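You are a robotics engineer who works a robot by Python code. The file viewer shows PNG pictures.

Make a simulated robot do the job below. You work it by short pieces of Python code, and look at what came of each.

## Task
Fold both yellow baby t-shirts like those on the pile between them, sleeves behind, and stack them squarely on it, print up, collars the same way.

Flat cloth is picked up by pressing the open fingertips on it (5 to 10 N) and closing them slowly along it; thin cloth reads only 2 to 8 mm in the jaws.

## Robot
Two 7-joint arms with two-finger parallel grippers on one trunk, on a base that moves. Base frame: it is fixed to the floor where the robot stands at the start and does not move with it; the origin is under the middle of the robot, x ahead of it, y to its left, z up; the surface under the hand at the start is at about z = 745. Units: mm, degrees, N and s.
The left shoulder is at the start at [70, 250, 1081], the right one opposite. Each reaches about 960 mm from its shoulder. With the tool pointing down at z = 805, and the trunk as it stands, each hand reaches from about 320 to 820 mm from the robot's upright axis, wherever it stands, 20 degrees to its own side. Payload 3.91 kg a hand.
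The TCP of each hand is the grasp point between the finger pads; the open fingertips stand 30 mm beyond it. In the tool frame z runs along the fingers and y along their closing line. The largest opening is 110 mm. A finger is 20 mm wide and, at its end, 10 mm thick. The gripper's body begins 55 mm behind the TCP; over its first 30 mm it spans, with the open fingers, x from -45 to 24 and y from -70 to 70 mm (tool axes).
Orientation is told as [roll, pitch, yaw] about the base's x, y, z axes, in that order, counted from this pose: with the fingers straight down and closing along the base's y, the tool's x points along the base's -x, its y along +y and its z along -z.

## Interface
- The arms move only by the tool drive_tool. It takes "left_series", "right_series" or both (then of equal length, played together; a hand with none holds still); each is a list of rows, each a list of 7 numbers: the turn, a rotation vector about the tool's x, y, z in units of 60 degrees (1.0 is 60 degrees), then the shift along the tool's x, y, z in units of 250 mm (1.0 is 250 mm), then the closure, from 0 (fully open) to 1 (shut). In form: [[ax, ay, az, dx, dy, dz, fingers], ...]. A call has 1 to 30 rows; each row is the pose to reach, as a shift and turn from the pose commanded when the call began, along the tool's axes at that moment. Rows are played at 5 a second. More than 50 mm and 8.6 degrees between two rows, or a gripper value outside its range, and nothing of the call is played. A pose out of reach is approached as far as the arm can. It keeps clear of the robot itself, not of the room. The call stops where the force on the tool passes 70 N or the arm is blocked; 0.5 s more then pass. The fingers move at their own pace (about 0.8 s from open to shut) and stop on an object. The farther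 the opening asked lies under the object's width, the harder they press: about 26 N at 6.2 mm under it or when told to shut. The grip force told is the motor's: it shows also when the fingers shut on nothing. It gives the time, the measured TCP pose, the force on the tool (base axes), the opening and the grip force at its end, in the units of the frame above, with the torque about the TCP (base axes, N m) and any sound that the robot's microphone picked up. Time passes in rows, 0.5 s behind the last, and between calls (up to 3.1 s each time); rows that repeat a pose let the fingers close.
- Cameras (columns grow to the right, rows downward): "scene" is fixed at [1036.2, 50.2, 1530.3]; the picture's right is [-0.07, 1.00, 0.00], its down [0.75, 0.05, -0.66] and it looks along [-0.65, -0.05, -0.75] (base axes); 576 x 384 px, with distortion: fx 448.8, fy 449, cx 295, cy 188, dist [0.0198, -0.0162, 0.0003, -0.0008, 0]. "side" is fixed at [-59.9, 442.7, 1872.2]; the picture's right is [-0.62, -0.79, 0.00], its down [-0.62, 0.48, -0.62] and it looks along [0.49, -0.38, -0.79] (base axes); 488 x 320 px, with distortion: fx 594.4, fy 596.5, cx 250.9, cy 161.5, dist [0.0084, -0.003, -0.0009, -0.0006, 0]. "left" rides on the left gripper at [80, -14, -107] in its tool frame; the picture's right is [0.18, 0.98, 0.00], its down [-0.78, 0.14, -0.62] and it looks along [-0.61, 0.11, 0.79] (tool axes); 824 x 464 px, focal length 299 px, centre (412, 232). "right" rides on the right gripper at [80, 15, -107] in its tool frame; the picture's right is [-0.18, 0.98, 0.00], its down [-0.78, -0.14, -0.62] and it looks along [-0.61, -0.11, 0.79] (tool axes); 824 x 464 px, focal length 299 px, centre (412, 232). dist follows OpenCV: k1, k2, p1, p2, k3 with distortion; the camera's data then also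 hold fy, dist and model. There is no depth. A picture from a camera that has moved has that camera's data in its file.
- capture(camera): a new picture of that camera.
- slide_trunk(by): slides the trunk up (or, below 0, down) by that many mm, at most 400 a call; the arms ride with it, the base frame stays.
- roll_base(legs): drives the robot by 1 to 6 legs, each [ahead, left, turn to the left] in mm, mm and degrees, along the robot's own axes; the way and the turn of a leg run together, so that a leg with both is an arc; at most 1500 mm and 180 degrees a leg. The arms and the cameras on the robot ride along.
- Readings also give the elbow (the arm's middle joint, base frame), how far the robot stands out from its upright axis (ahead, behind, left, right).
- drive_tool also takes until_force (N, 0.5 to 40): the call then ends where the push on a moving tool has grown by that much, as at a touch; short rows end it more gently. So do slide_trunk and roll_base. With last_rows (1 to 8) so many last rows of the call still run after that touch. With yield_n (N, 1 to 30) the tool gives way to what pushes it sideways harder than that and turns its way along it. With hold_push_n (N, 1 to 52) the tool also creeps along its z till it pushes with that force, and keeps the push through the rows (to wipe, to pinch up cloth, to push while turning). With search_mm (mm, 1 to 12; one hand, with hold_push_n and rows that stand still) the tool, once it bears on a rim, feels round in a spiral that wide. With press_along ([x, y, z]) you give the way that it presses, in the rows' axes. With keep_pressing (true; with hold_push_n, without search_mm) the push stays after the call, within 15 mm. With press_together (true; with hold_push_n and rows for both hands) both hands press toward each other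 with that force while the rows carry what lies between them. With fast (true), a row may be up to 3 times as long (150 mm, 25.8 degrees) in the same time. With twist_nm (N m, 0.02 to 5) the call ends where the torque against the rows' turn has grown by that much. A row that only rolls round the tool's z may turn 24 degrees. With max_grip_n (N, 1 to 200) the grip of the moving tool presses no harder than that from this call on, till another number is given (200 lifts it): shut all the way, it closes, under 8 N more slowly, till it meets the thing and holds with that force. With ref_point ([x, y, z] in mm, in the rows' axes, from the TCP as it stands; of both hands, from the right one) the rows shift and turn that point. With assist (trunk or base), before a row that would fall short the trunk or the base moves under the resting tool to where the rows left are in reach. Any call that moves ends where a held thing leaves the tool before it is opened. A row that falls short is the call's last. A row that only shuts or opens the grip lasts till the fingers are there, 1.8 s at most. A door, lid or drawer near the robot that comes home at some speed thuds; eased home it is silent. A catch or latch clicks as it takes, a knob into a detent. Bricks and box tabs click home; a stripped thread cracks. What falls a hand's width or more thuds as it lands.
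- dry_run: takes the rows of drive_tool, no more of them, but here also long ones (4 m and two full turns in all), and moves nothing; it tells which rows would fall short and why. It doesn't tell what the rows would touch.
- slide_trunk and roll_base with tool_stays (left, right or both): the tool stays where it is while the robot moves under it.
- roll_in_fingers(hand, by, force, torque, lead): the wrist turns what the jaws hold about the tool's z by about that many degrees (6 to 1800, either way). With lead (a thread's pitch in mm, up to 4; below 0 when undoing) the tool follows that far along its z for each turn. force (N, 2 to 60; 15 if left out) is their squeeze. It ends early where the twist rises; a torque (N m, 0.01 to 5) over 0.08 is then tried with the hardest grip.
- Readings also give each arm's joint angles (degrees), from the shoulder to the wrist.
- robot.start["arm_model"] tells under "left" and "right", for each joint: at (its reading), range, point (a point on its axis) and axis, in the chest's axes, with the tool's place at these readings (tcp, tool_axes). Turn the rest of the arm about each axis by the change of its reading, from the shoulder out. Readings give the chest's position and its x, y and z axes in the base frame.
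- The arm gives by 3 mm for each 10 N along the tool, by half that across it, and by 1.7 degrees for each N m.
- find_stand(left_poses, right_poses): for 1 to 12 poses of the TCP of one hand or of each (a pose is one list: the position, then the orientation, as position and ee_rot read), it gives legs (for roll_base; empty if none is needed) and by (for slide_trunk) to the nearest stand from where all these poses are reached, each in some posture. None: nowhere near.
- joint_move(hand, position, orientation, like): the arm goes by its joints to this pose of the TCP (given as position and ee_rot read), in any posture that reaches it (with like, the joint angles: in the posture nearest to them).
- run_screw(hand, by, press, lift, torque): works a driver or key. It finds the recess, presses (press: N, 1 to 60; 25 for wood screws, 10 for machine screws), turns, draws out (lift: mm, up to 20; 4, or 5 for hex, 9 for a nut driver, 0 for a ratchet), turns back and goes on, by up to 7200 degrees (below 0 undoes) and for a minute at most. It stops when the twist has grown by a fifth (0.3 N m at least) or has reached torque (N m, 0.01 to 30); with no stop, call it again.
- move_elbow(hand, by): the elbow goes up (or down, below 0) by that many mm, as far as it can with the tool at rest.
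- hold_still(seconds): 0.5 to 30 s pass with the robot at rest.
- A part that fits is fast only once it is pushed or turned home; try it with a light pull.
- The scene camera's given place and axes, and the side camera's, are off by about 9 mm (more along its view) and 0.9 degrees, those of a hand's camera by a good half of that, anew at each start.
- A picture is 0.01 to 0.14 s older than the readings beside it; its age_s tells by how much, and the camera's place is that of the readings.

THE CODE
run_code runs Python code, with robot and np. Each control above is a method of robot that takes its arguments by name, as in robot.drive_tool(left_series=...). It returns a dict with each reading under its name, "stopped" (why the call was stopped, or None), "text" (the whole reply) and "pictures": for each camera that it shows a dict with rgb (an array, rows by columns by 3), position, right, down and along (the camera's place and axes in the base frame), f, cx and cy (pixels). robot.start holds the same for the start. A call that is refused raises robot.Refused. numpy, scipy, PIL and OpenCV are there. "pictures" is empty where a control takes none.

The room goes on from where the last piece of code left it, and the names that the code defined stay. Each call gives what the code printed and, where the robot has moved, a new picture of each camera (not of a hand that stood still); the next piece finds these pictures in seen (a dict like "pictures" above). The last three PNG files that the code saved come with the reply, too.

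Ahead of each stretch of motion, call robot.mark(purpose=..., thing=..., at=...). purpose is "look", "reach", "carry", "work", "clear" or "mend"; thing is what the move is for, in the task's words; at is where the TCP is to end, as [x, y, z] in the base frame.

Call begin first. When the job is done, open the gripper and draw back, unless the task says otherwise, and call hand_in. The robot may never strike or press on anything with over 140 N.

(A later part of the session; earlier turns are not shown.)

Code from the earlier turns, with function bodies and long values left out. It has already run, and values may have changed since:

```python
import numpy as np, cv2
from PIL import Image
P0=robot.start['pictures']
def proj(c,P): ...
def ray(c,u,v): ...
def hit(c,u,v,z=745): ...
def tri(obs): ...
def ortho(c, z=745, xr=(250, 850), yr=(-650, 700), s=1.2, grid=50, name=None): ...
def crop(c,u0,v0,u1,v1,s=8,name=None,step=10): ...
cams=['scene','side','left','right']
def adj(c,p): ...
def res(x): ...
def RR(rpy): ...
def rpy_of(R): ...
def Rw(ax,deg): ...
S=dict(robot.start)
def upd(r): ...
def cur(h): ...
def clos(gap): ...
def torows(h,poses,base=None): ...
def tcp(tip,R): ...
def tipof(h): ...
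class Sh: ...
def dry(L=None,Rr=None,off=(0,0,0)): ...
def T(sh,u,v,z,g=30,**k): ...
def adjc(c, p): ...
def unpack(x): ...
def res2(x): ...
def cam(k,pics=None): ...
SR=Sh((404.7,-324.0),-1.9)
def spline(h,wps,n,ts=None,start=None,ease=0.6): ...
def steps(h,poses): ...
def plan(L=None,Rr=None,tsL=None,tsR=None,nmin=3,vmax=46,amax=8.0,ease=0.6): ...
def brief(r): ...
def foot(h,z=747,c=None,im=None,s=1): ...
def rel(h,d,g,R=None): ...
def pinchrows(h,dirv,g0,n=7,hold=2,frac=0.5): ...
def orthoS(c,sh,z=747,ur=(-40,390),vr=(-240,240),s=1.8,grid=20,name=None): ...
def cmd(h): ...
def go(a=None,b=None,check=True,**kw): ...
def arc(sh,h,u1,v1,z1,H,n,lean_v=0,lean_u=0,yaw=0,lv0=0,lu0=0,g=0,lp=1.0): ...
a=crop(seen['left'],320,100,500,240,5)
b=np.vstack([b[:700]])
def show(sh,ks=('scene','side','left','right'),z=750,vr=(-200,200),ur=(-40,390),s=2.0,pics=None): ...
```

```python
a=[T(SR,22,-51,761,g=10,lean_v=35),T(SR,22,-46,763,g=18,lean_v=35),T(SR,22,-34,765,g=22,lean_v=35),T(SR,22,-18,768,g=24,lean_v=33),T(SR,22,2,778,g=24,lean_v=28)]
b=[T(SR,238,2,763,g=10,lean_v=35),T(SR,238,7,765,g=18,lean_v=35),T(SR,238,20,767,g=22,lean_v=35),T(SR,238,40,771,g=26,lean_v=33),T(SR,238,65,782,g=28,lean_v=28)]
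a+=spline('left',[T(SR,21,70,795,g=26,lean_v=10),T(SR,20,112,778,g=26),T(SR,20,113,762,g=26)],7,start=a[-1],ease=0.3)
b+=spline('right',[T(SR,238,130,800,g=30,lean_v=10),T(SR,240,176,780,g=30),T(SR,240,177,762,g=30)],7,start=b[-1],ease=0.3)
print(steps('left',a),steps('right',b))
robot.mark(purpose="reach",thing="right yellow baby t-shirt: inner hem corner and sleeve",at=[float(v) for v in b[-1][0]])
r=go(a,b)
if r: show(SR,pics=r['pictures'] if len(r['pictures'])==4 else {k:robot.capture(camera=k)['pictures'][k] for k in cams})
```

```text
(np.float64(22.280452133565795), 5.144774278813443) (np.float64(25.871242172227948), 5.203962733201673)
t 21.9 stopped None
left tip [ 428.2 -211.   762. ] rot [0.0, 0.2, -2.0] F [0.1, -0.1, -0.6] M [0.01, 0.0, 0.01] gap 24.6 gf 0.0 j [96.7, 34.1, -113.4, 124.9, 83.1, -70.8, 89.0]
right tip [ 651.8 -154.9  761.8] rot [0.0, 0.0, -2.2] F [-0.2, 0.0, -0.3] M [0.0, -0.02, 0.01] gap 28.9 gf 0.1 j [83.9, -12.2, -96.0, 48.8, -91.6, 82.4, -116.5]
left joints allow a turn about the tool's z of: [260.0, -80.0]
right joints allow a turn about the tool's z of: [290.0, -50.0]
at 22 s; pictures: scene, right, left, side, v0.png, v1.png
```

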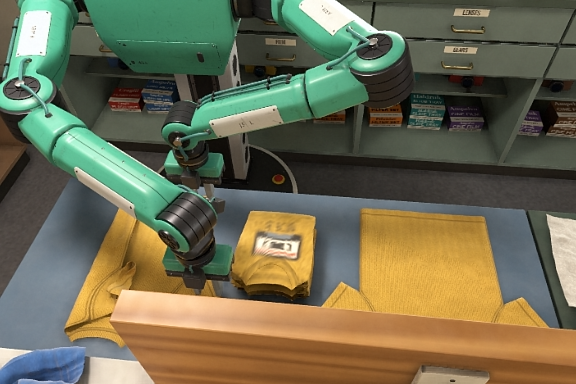

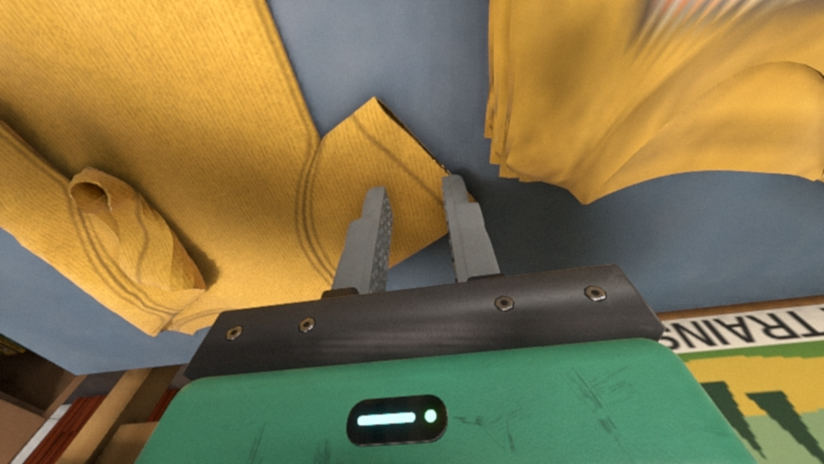

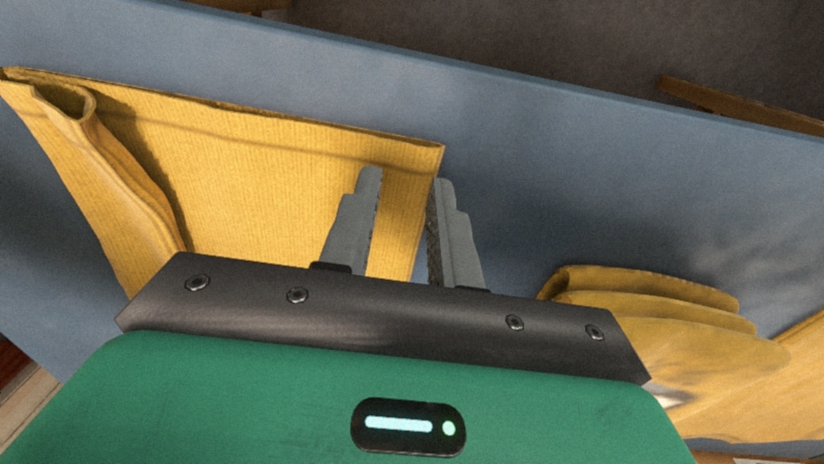

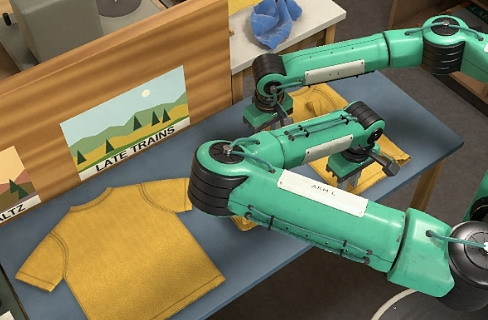

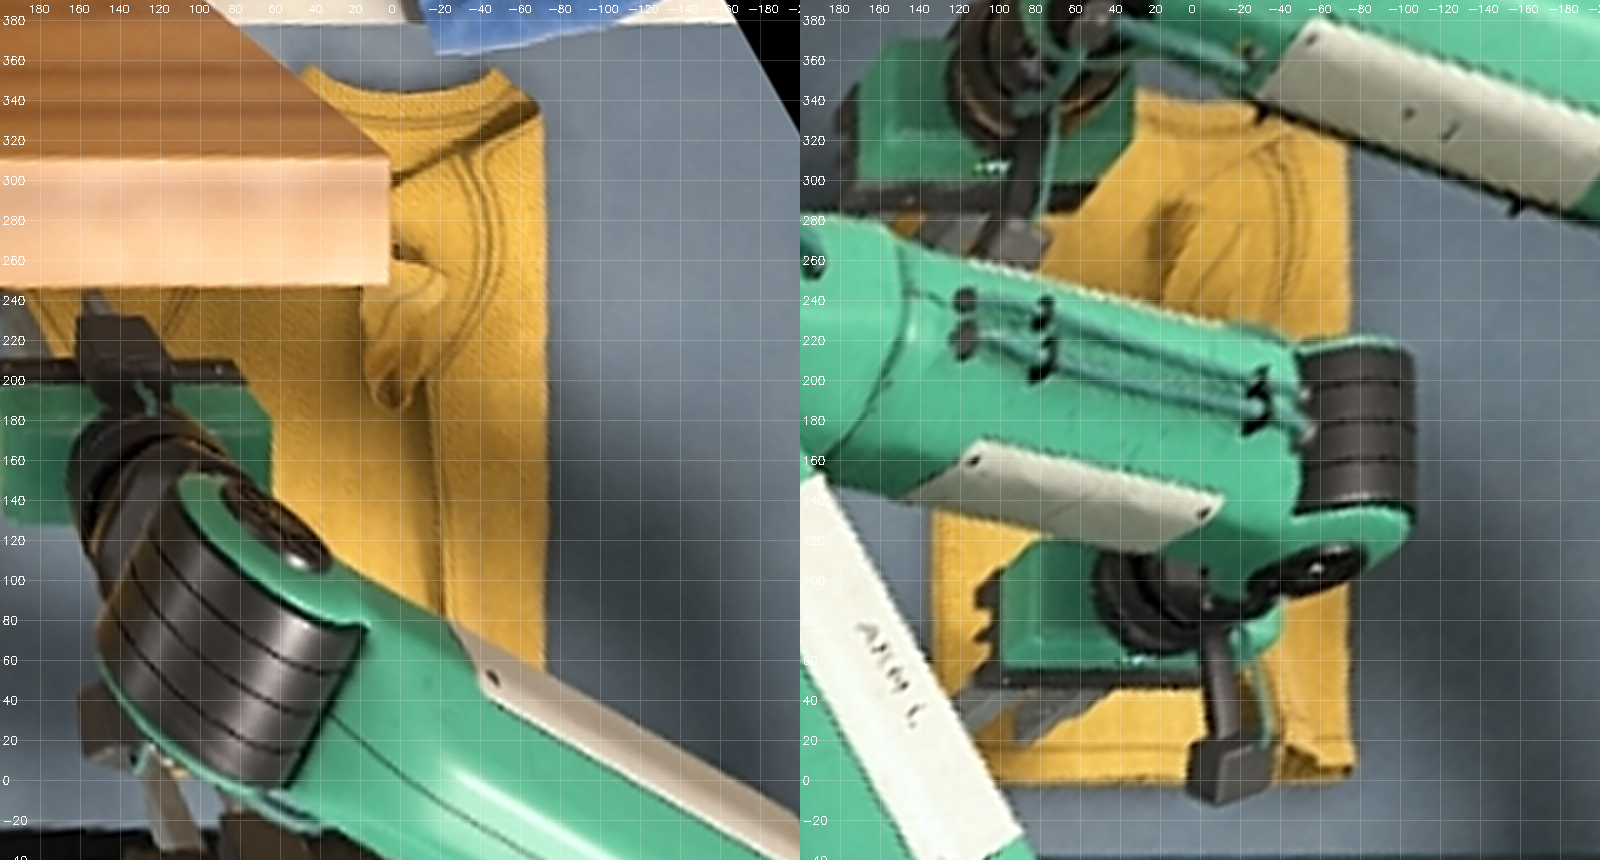

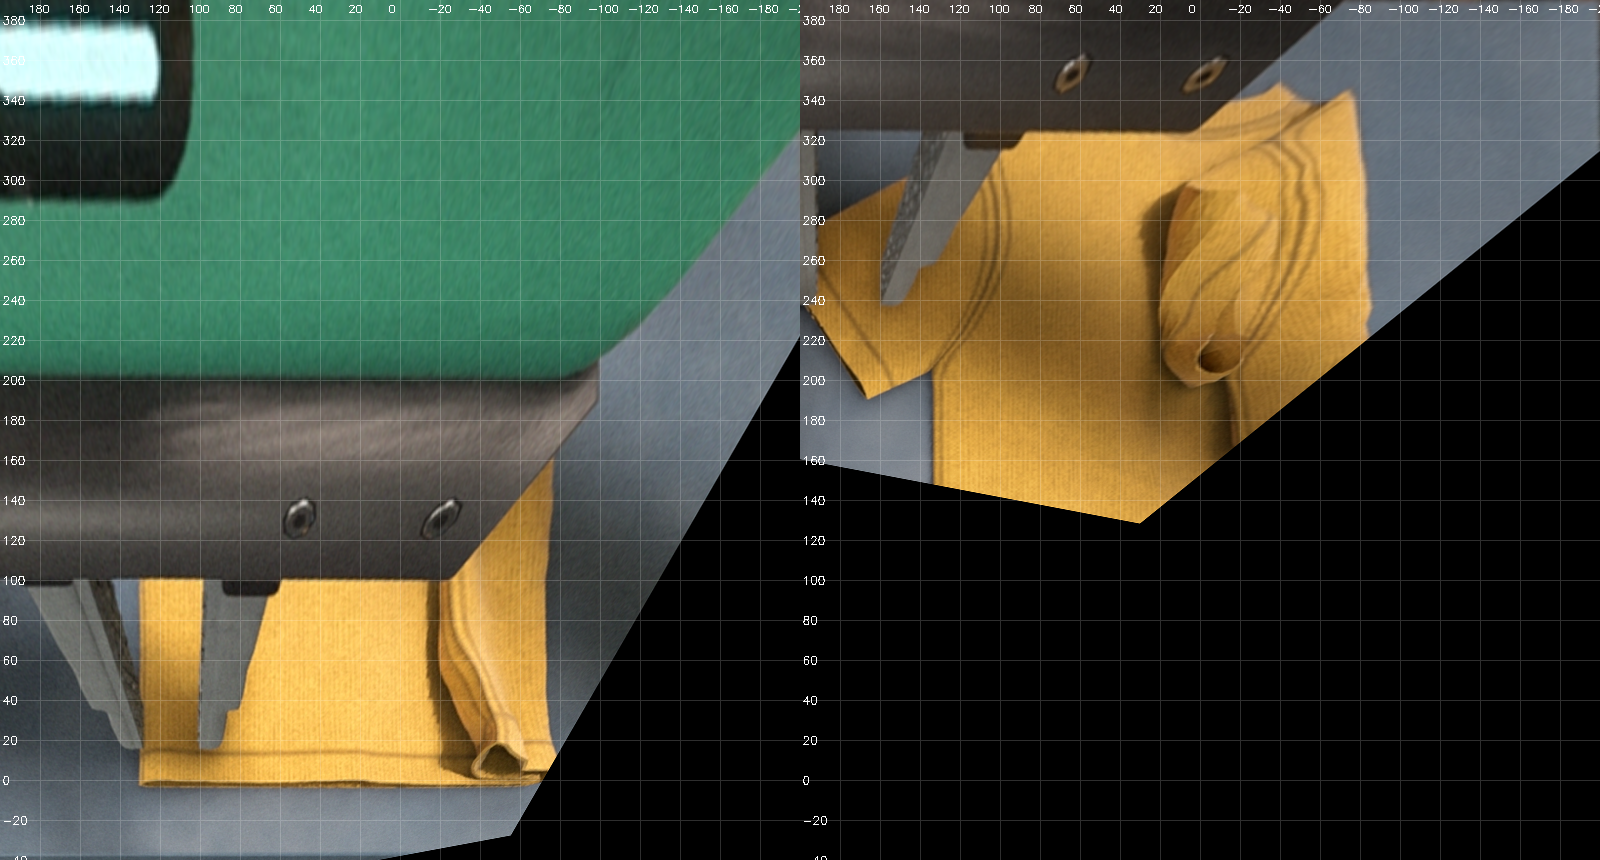

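```python
crop(seen['left'],0,40,220,300,4,'c1.png');crop(seen['right'],0,110,260,350,4,'c2.png')
crop(seen['scene'],55,195,165,345,6,'c3.png')
print(SR.inv(tri([(cam('right'),88,192),(cam('scene'),131,266)])[0]))
```

```text
[204.81793397  13.71824847 766.09333642]
at 22 s; pictures: c1.png, c2.png, c3.png
```

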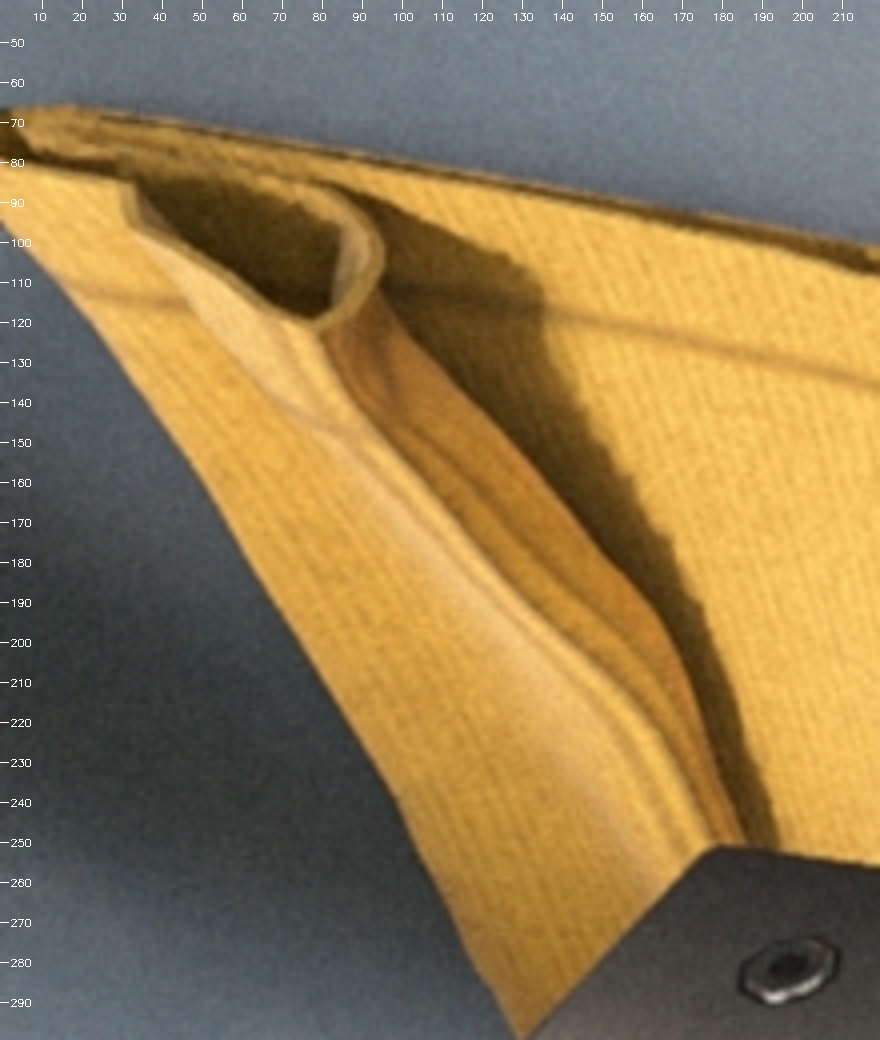

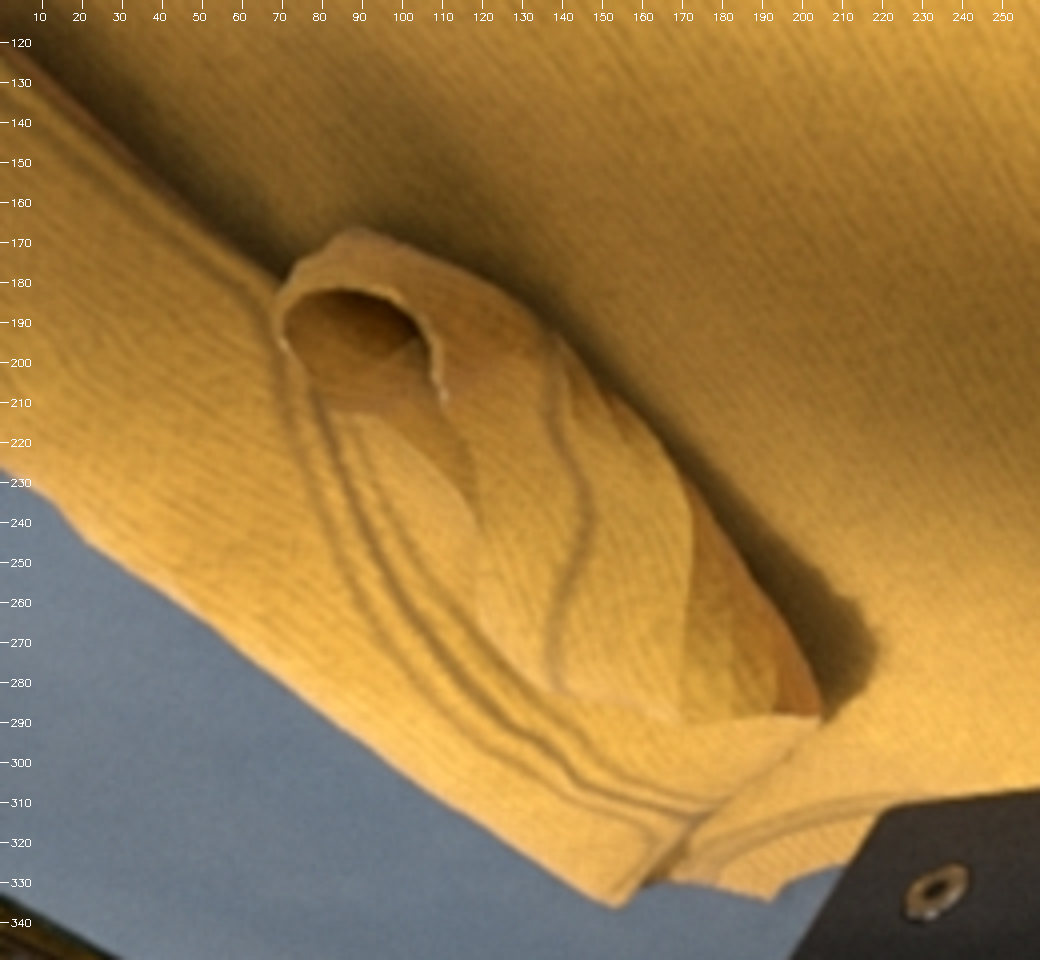

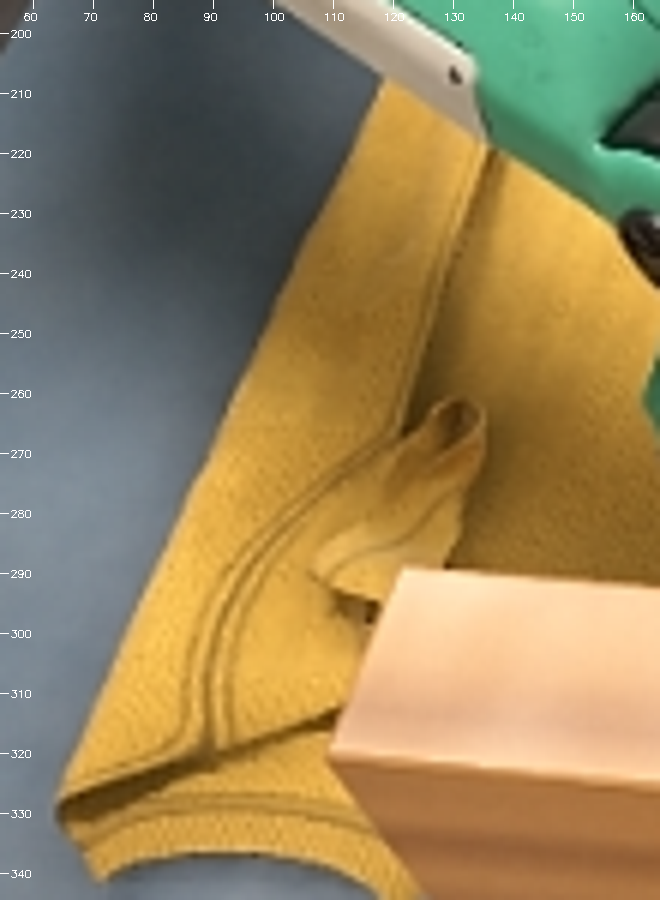

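```python
La=[T(SR,20,70,790,g=12),T(SR,17,-40,790,g=0),T(SR,15,-66,772,g=0),T(SR,15,-66,756,g=0)]
Ra=[T(SR,248,120,795,g=12),T(SR,258,-15,795,g=0),T(SR,260,-46,772,g=0),T(SR,260,-46,755,g=0)]
a,b=plan(La,Ra,vmax=42,ease=0.5)
for w in (0.12,0.28,0.46,0.64,0.82,1.0):
    a.append(T(SR,15,-66+62*w,755-3*min(1,w*2),g=0)); b.append(T(SR,260,-46+112*w,754-2.5*min(1,w*3),g=0))
a+=spline('left',[T(SR,18,50,780,g=12),T(SR,20,110,774,g=25),T(SR,20,114,762,g=25)],7,start=a[-1],ease=0.3)
b+=spline('right',[T(SR,256,115,780,g=12,yaw=12),T(SR,251,180,774,g=25,yaw=30),T(SR,250.5,184,762,g=25,yaw=32)],7,start=b[-1],ease=0.3)
print(len(a),steps('left',a),steps('right',b))
robot.mark(purpose="mend",thing="right yellow baby t-shirt: smooth the curled cuff and hem corner",at=[float(v) for v in b[-1][0]])
r=go(a,b)
if r: show(SR,pics=r['pictures'] if len(r['pictures'])==4 else {k:robot.capture(camera=k)['pictures'][k] for k in cams})
```

```text
22 (np.float64(31.301740165207146), 0.08936662772841684) (np.float64(38.446382509960586), 5.403271983050831)
t 26.9 stopped None
left tip [ 428.5 -211.2  761.9] rot [-0.2, -0.3, -2.1] F [0.3, 0.1, 0.0] M [-0.02, 0.05, 0.0] gap 24.4 gf 0.0 j [97.8, 33.9, -114.5, 125.2, 83.0, -69.7, 89.3]
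right tip [ 660.7 -148.3  762.5] rot [0.4, 0.0, 30.4] F [-0.1, 0.0, 0.2] M [0.0, -0.01, 0.01] gap 24.1 gf 0.1 j [83.7, -14.4, -95.2, 44.1, -91.5, 82.7, -151.8]
left joints allow a turn about the tool's z of: [260.0, -80.0]
right joints allow a turn about the tool's z of: [320.0, -20.0]
at 27 s; pictures: scene, right, side, v0.png, v1.png
```

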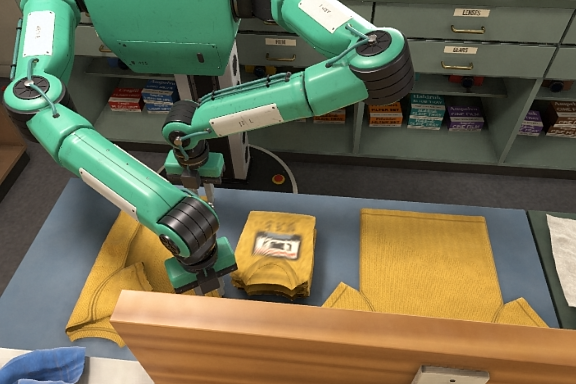

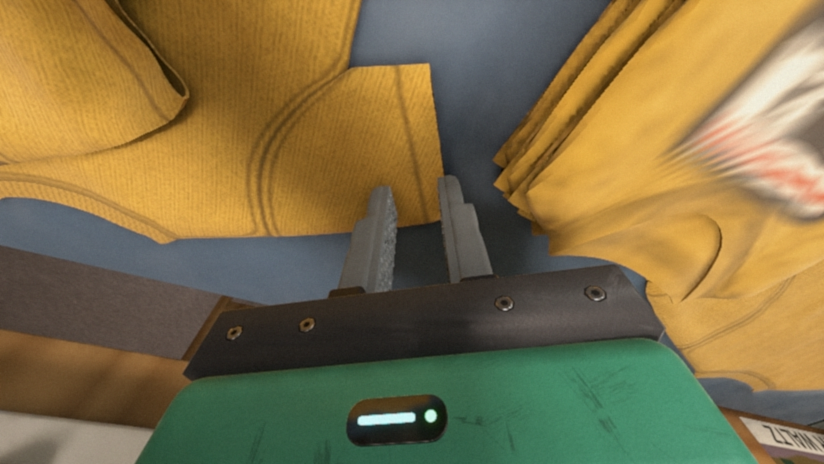

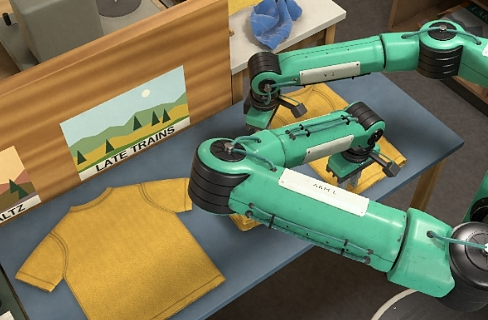

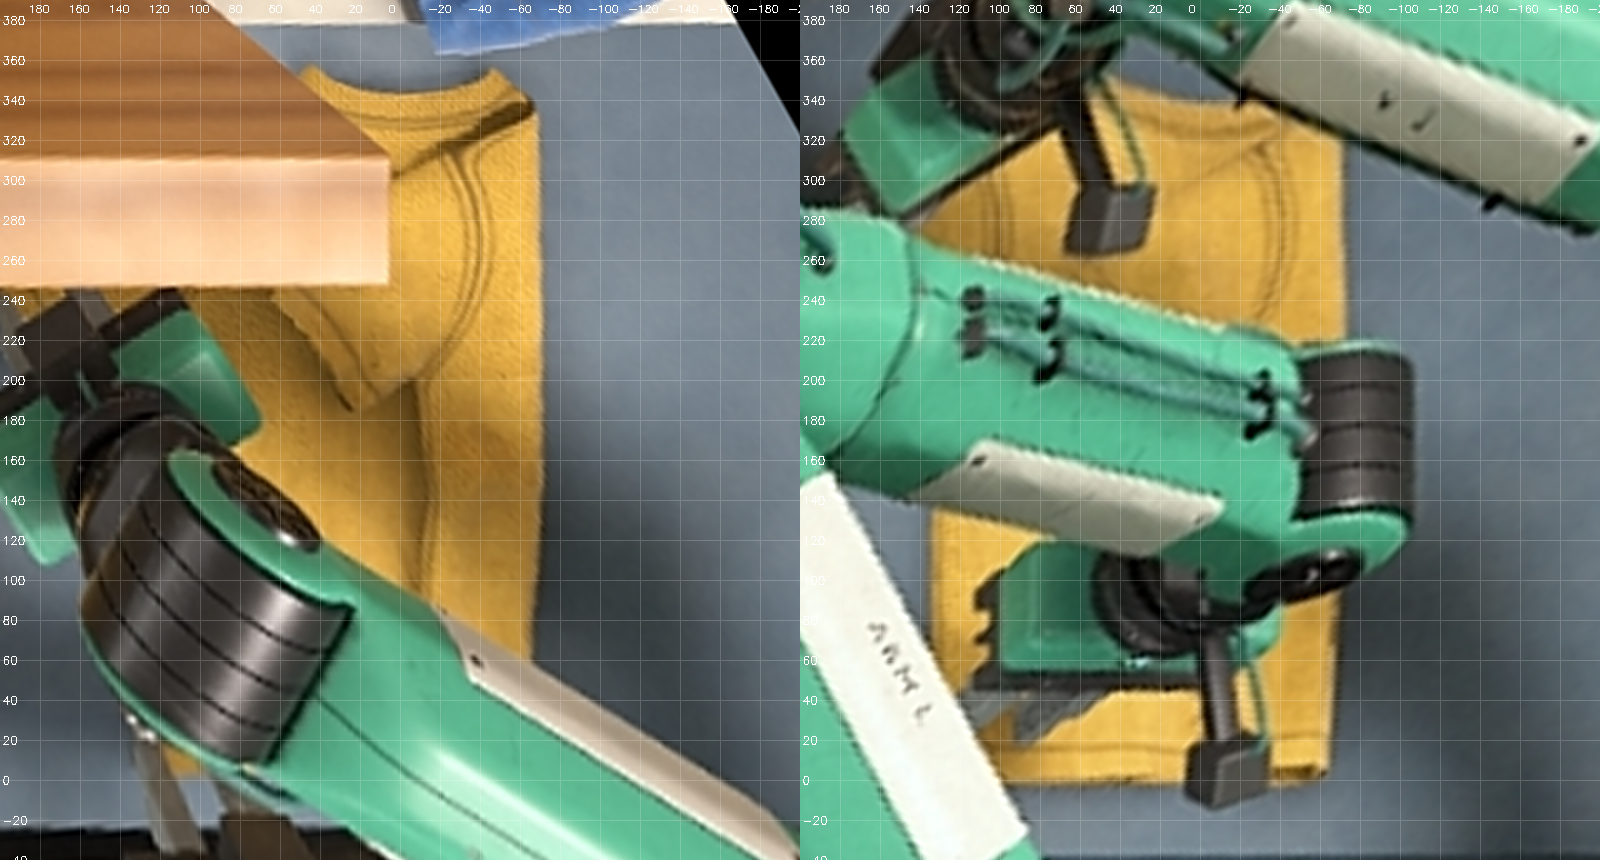

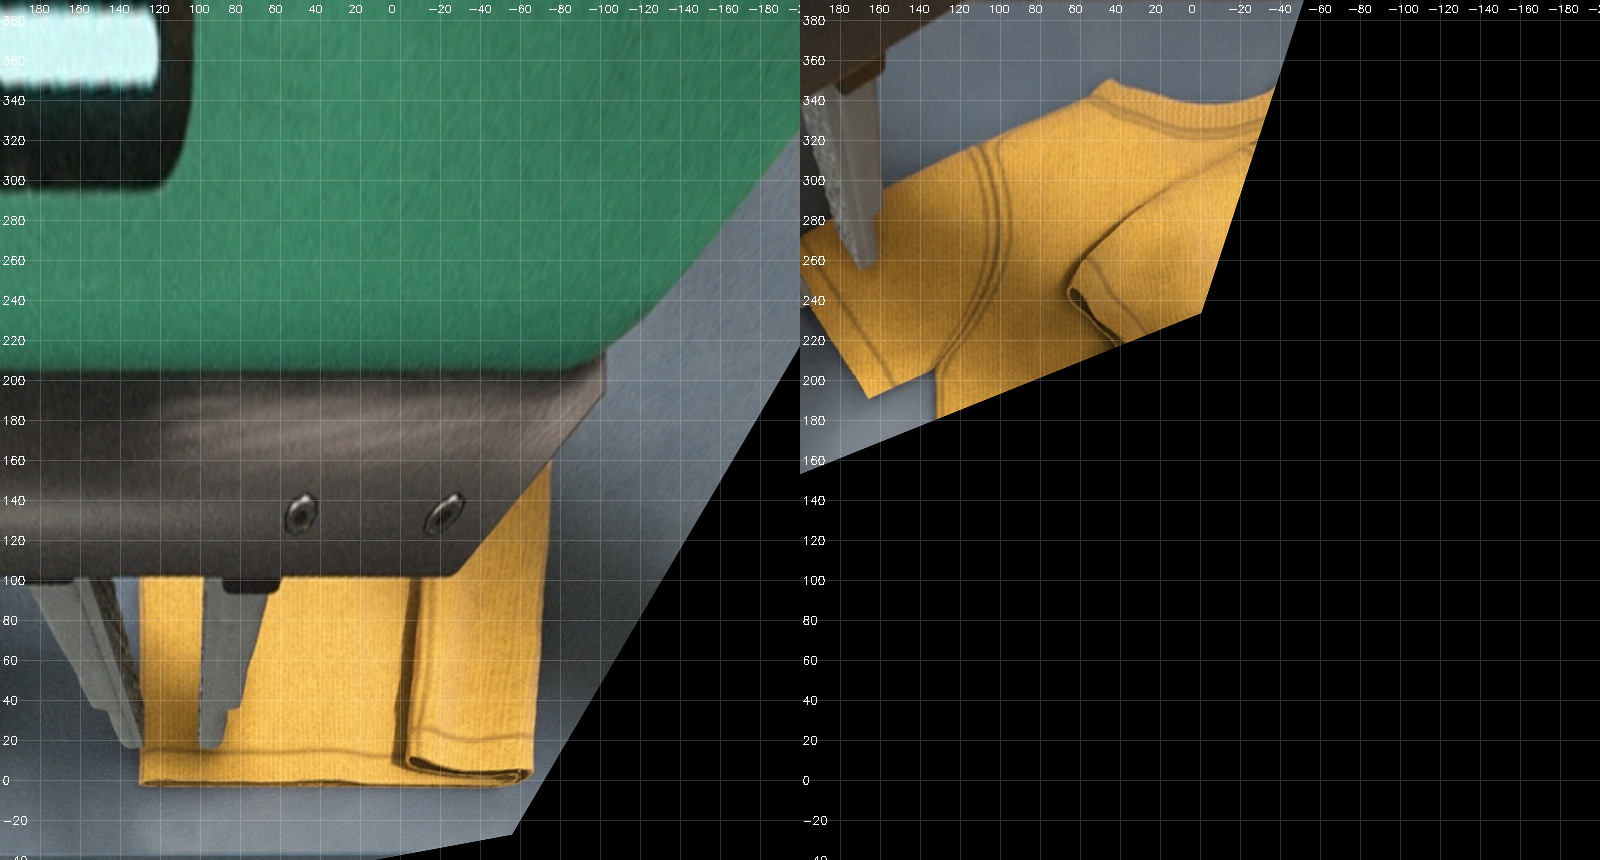

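```python
def pics_all(r=None):
    p=dict(r['pictures']) if r else {}
    for k in cams:
        if k not in p: p[k]=robot.capture(camera=k)['pictures'][k]
    return p
def feet(pics,z=746.5,hs=('left','right')):
    ims=[crop(foot(h,z,cam(h,pics)),320,100,520,260,4) for h in hs]
    Image.fromarray(np.hstack(ims)).save('c1.png')
PC=pics_all(); feet(PC)
print(SR.inv(hit(cam('right',PC),430,64,746)),SR.inv(hit(cam('right',PC),440,160,746)),SR.inv(hit(cam('left',PC),445,144,746)))
```

```text
[191.43823495 167.09447992 746.        ] [232.06315807 191.21919383 746.        ] [ -1.2092182  130.89763412 746.        ]
at 27 s; pictures: c1.png
```

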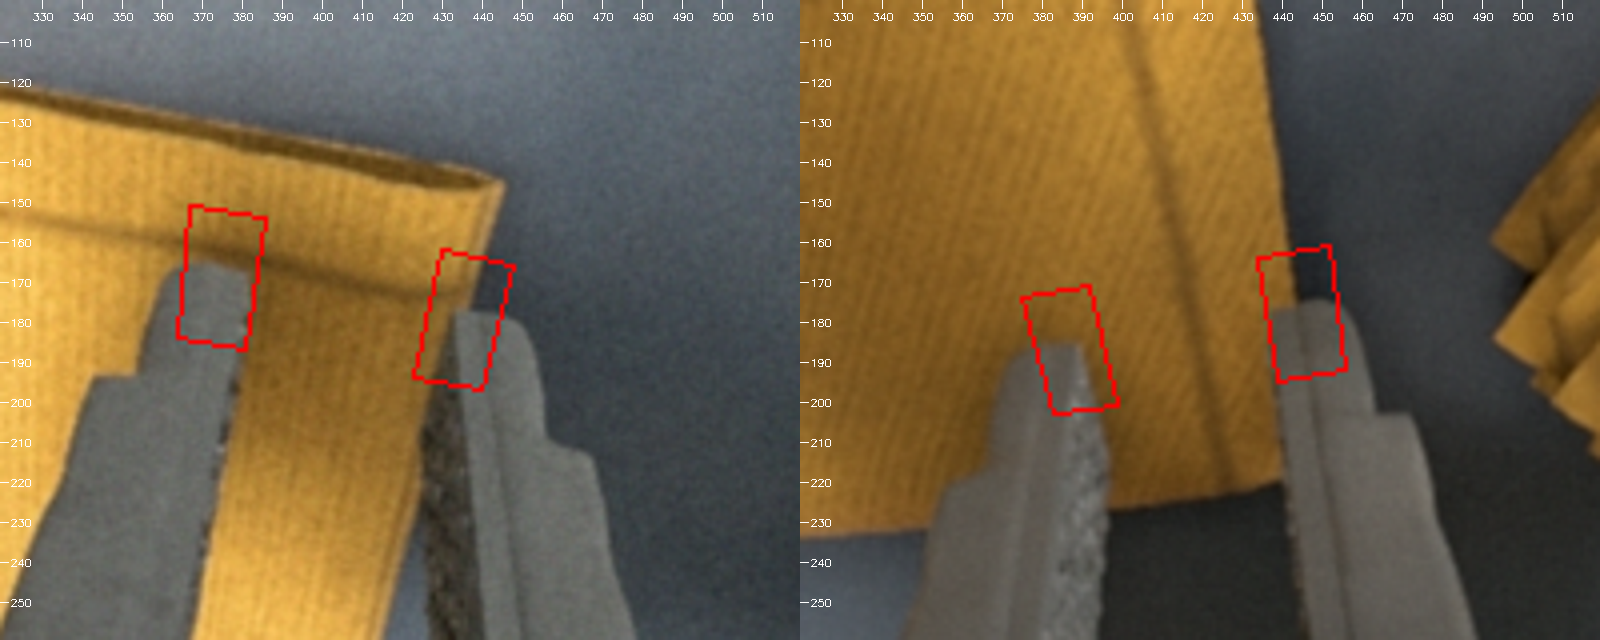

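```python
def presspinch(h,dirv,g0,dz,n=6,pre=6,hold=2,frac=0.5,lead=1.5,dxy=(0,0,0)):
    dxy=np.array(dxy,float); out=[]
    for i in range(pre):
        w=min(1,(0.45,0.85,1)[min(i,2)]); out.append(rel(h,dxy*min(1,w*1.3)+np.array([0,0,-dz*w]),g0))
    for i in range(1,n+1):
        g=g0*(1-i/n); out.append(rel(h,dxy+np.array([0,0,-dz])+np.array(dirv)*(min(frac*(g0-g)+lead,frac*(g0-3))),g))
    return out+[out[-1]]*hold
nR=-cur('right')[1][:,1]
a=presspinch('left',-SR.v,25,14.5);b=presspinch('right',nR,25,15)
robot.mark(purpose="work",thing="right yellow baby t-shirt: pinch inner hem corner and sleeve",at=[666,-158,775])
r=go(a,b,check=False,hold_push_n=7)
PC=pics_all(r)
Image.fromarray(np.hstack([crop(PC['left']['rgb'],300,90,520,280,4),crop(PC['right']['rgb'],310,60,530,250,4)])).save('c1.png')
print(SR.inv(tipof('left')),SR.inv(tipof('right')))
```

```text
t 30.0 stopped None
left tip [ 428.4 -221.8  745.3] rot [-0.1, -0.3, -2.2] F [0.4, 2.4, 7.9] M [0.02, 0.05, -0.01] gap 2.0 gf 16.1 j [95.5, 31.8, -114.7, 123.7, 81.1, -69.3, 90.4]
right tip [ 665.5 -156.5  745.9] rot [0.2, 0.1, 30.1] F [-1.1, 1.6, 6.6] M [0.05, 0.0, 0.0] gap 2.5 gf 15.2 j [82.3, -14.1, -96.0, 42.8, -92.0, 81.7, -152.7]
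left joints allow a turn about the tool's z of: [260.0, -80.0]
right joints allow a turn about the tool's z of: [320.0, -10.0]
[ 20.25210769 102.96972219 745.30045692] [255.10648817 176.01921307 745.90022846]
at 30 s; pictures: scene, right, left, side, c1.png
```

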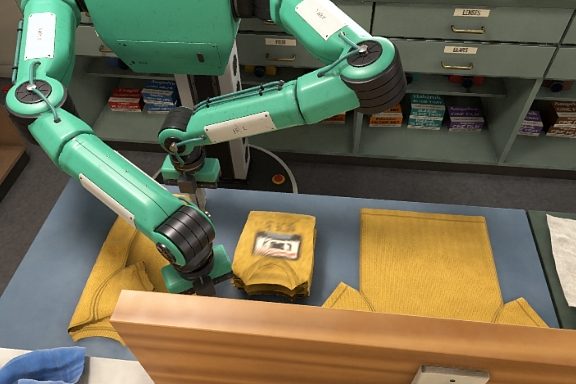

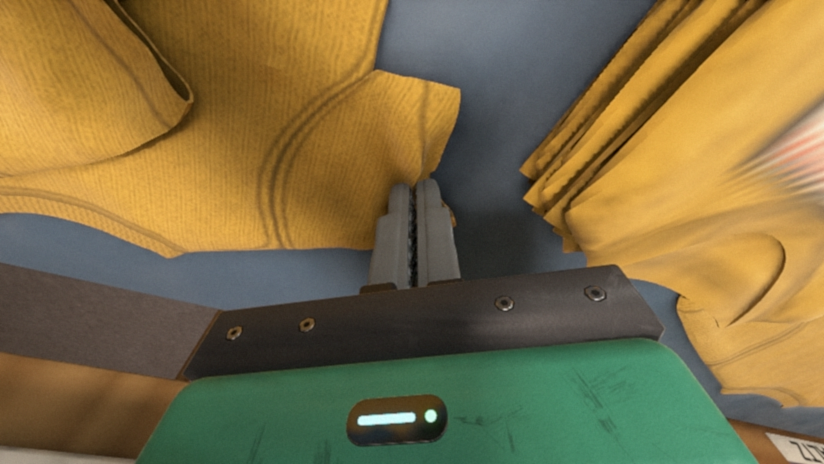

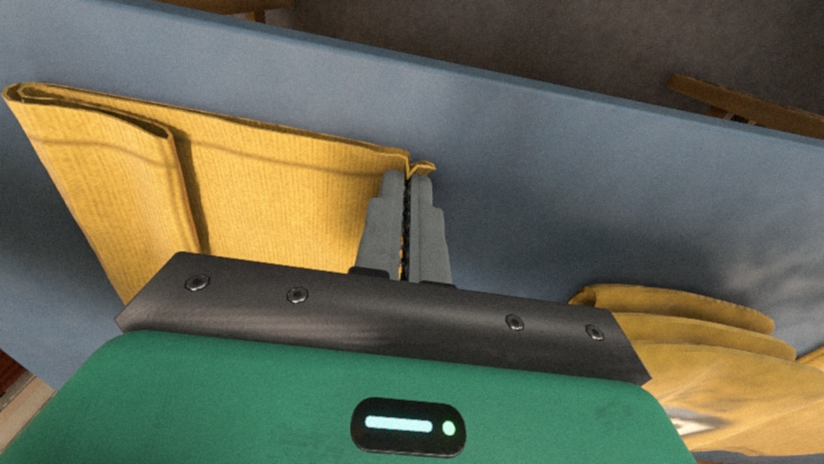

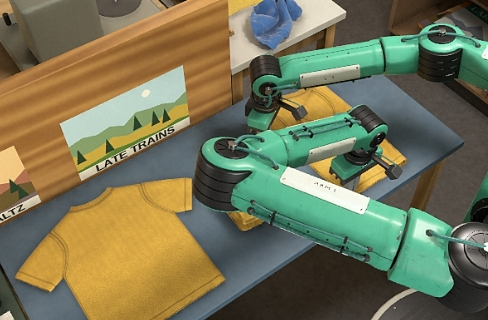

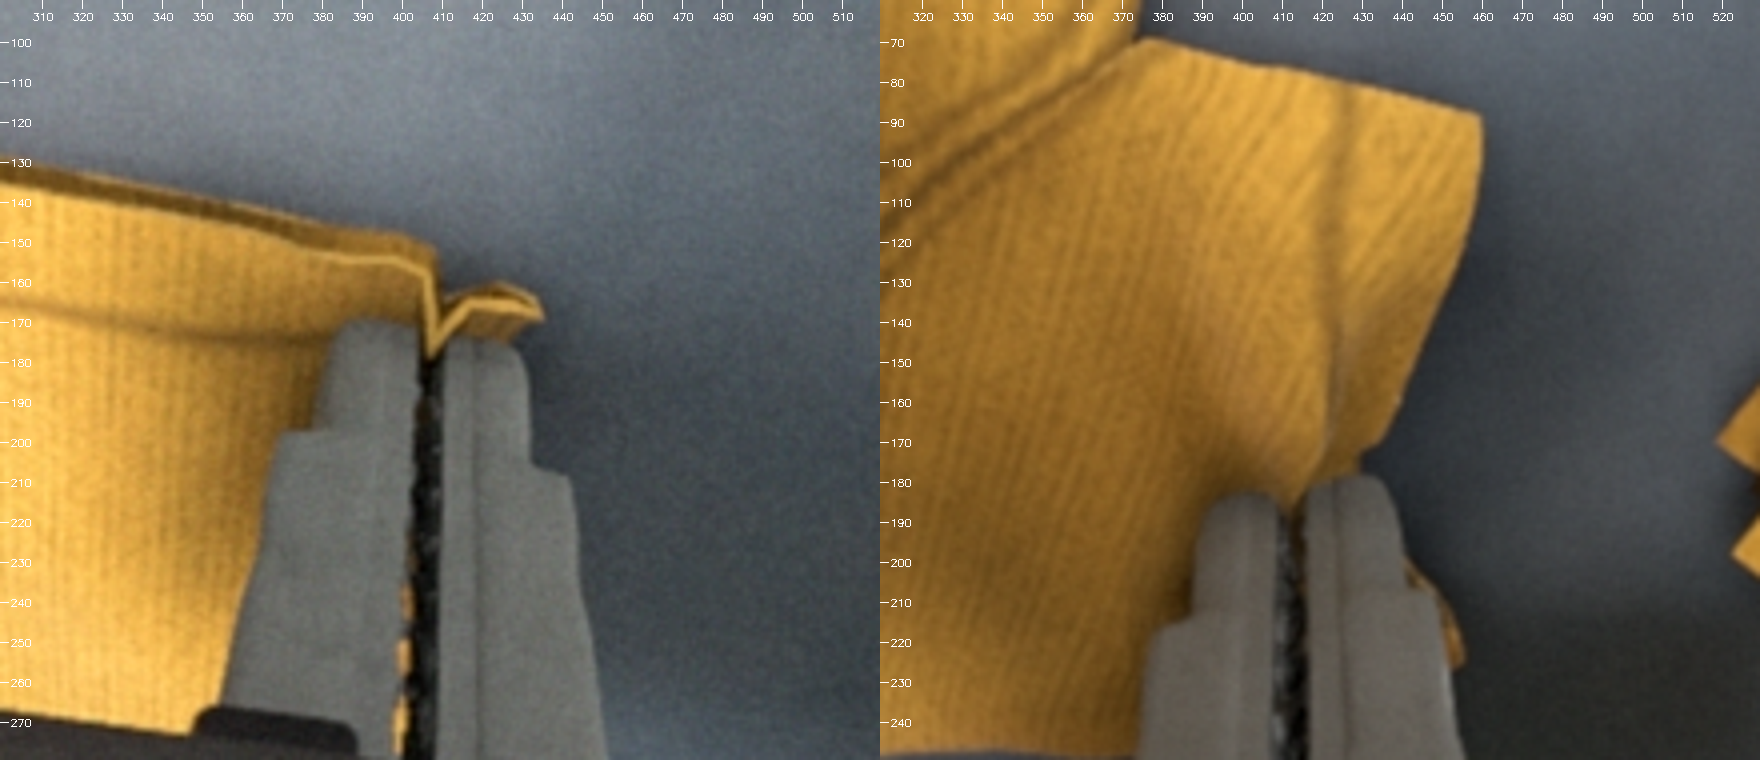

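```python
def arc2(sh,h,u1,v1,z1,H,n,yaw0=0,yaw1=0,lean_mid=0,lean_end=0,g=0):
    u0,v0,z0=sh.inv(tipof(h)); out=[]
    for i in range(1,n+1):
        s=i/n; s=0.6*s+0.4*(0.5-0.5*np.cos(np.pi*s)); th=np.pi*s; w=0.5-0.5*np.cos(th)
        out.append(T(sh,u0+(u1-u0)*w,v0+(v1-v0)*w,z0+(z1-z0)*w+H*np.sin(th),g=g,yaw=yaw0+(yaw1-yaw0)*s,lean_v=lean_end*s+lean_mid*np.sin(th)))
    return out
a=arc2(SR,'left',20,44,756,21,12,lean_end=-10)
b=arc2(SR,'right',254,-20,762,78,12,yaw0=32,yaw1=-28,lean_end=-10)
print(steps('left',a),steps('right',b))
robot.mark(purpose="work",thing="right yellow baby t-shirt: fold inner side and sleeve in",at=[float(v) for v in b[-1][0]])
r=go(a,b)
if r: PC=pics_all(r); show(SR,pics=PC)
```

```text
(np.float64(10.164033579073848), 1.0177130508440826) (np.float64(31.98939481611657), 6.190427626989407)
t 33.6 stopped None
left tip [ 426.1 -281.1  756.1] rot [9.9, 0.0, -1.8] F [0.1, -0.4, -0.1] M [0.03, -0.01, 0.0] gap 2.0 gf 16.7 j [96.4, 16.4, -113.2, 116.4, 87.1, -78.0, 97.4]
right tip [ 658.8 -354.   760.8] rot [9.1, 4.8, -29.2] F [0.2, 0.0, 0.7] M [-0.01, 0.01, 0.02] gap 2.0 gf 25.9 j [81.6, 21.0, -91.8, 79.3, -91.8, 74.9, -92.7]
left joints allow a turn about the tool's z of: [260.0, -70.0]
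right joints allow a turn about the tool's z of: [260.0, -80.0]
at 34 s; pictures: scene, right, left, side, v0.png, v1.png
```

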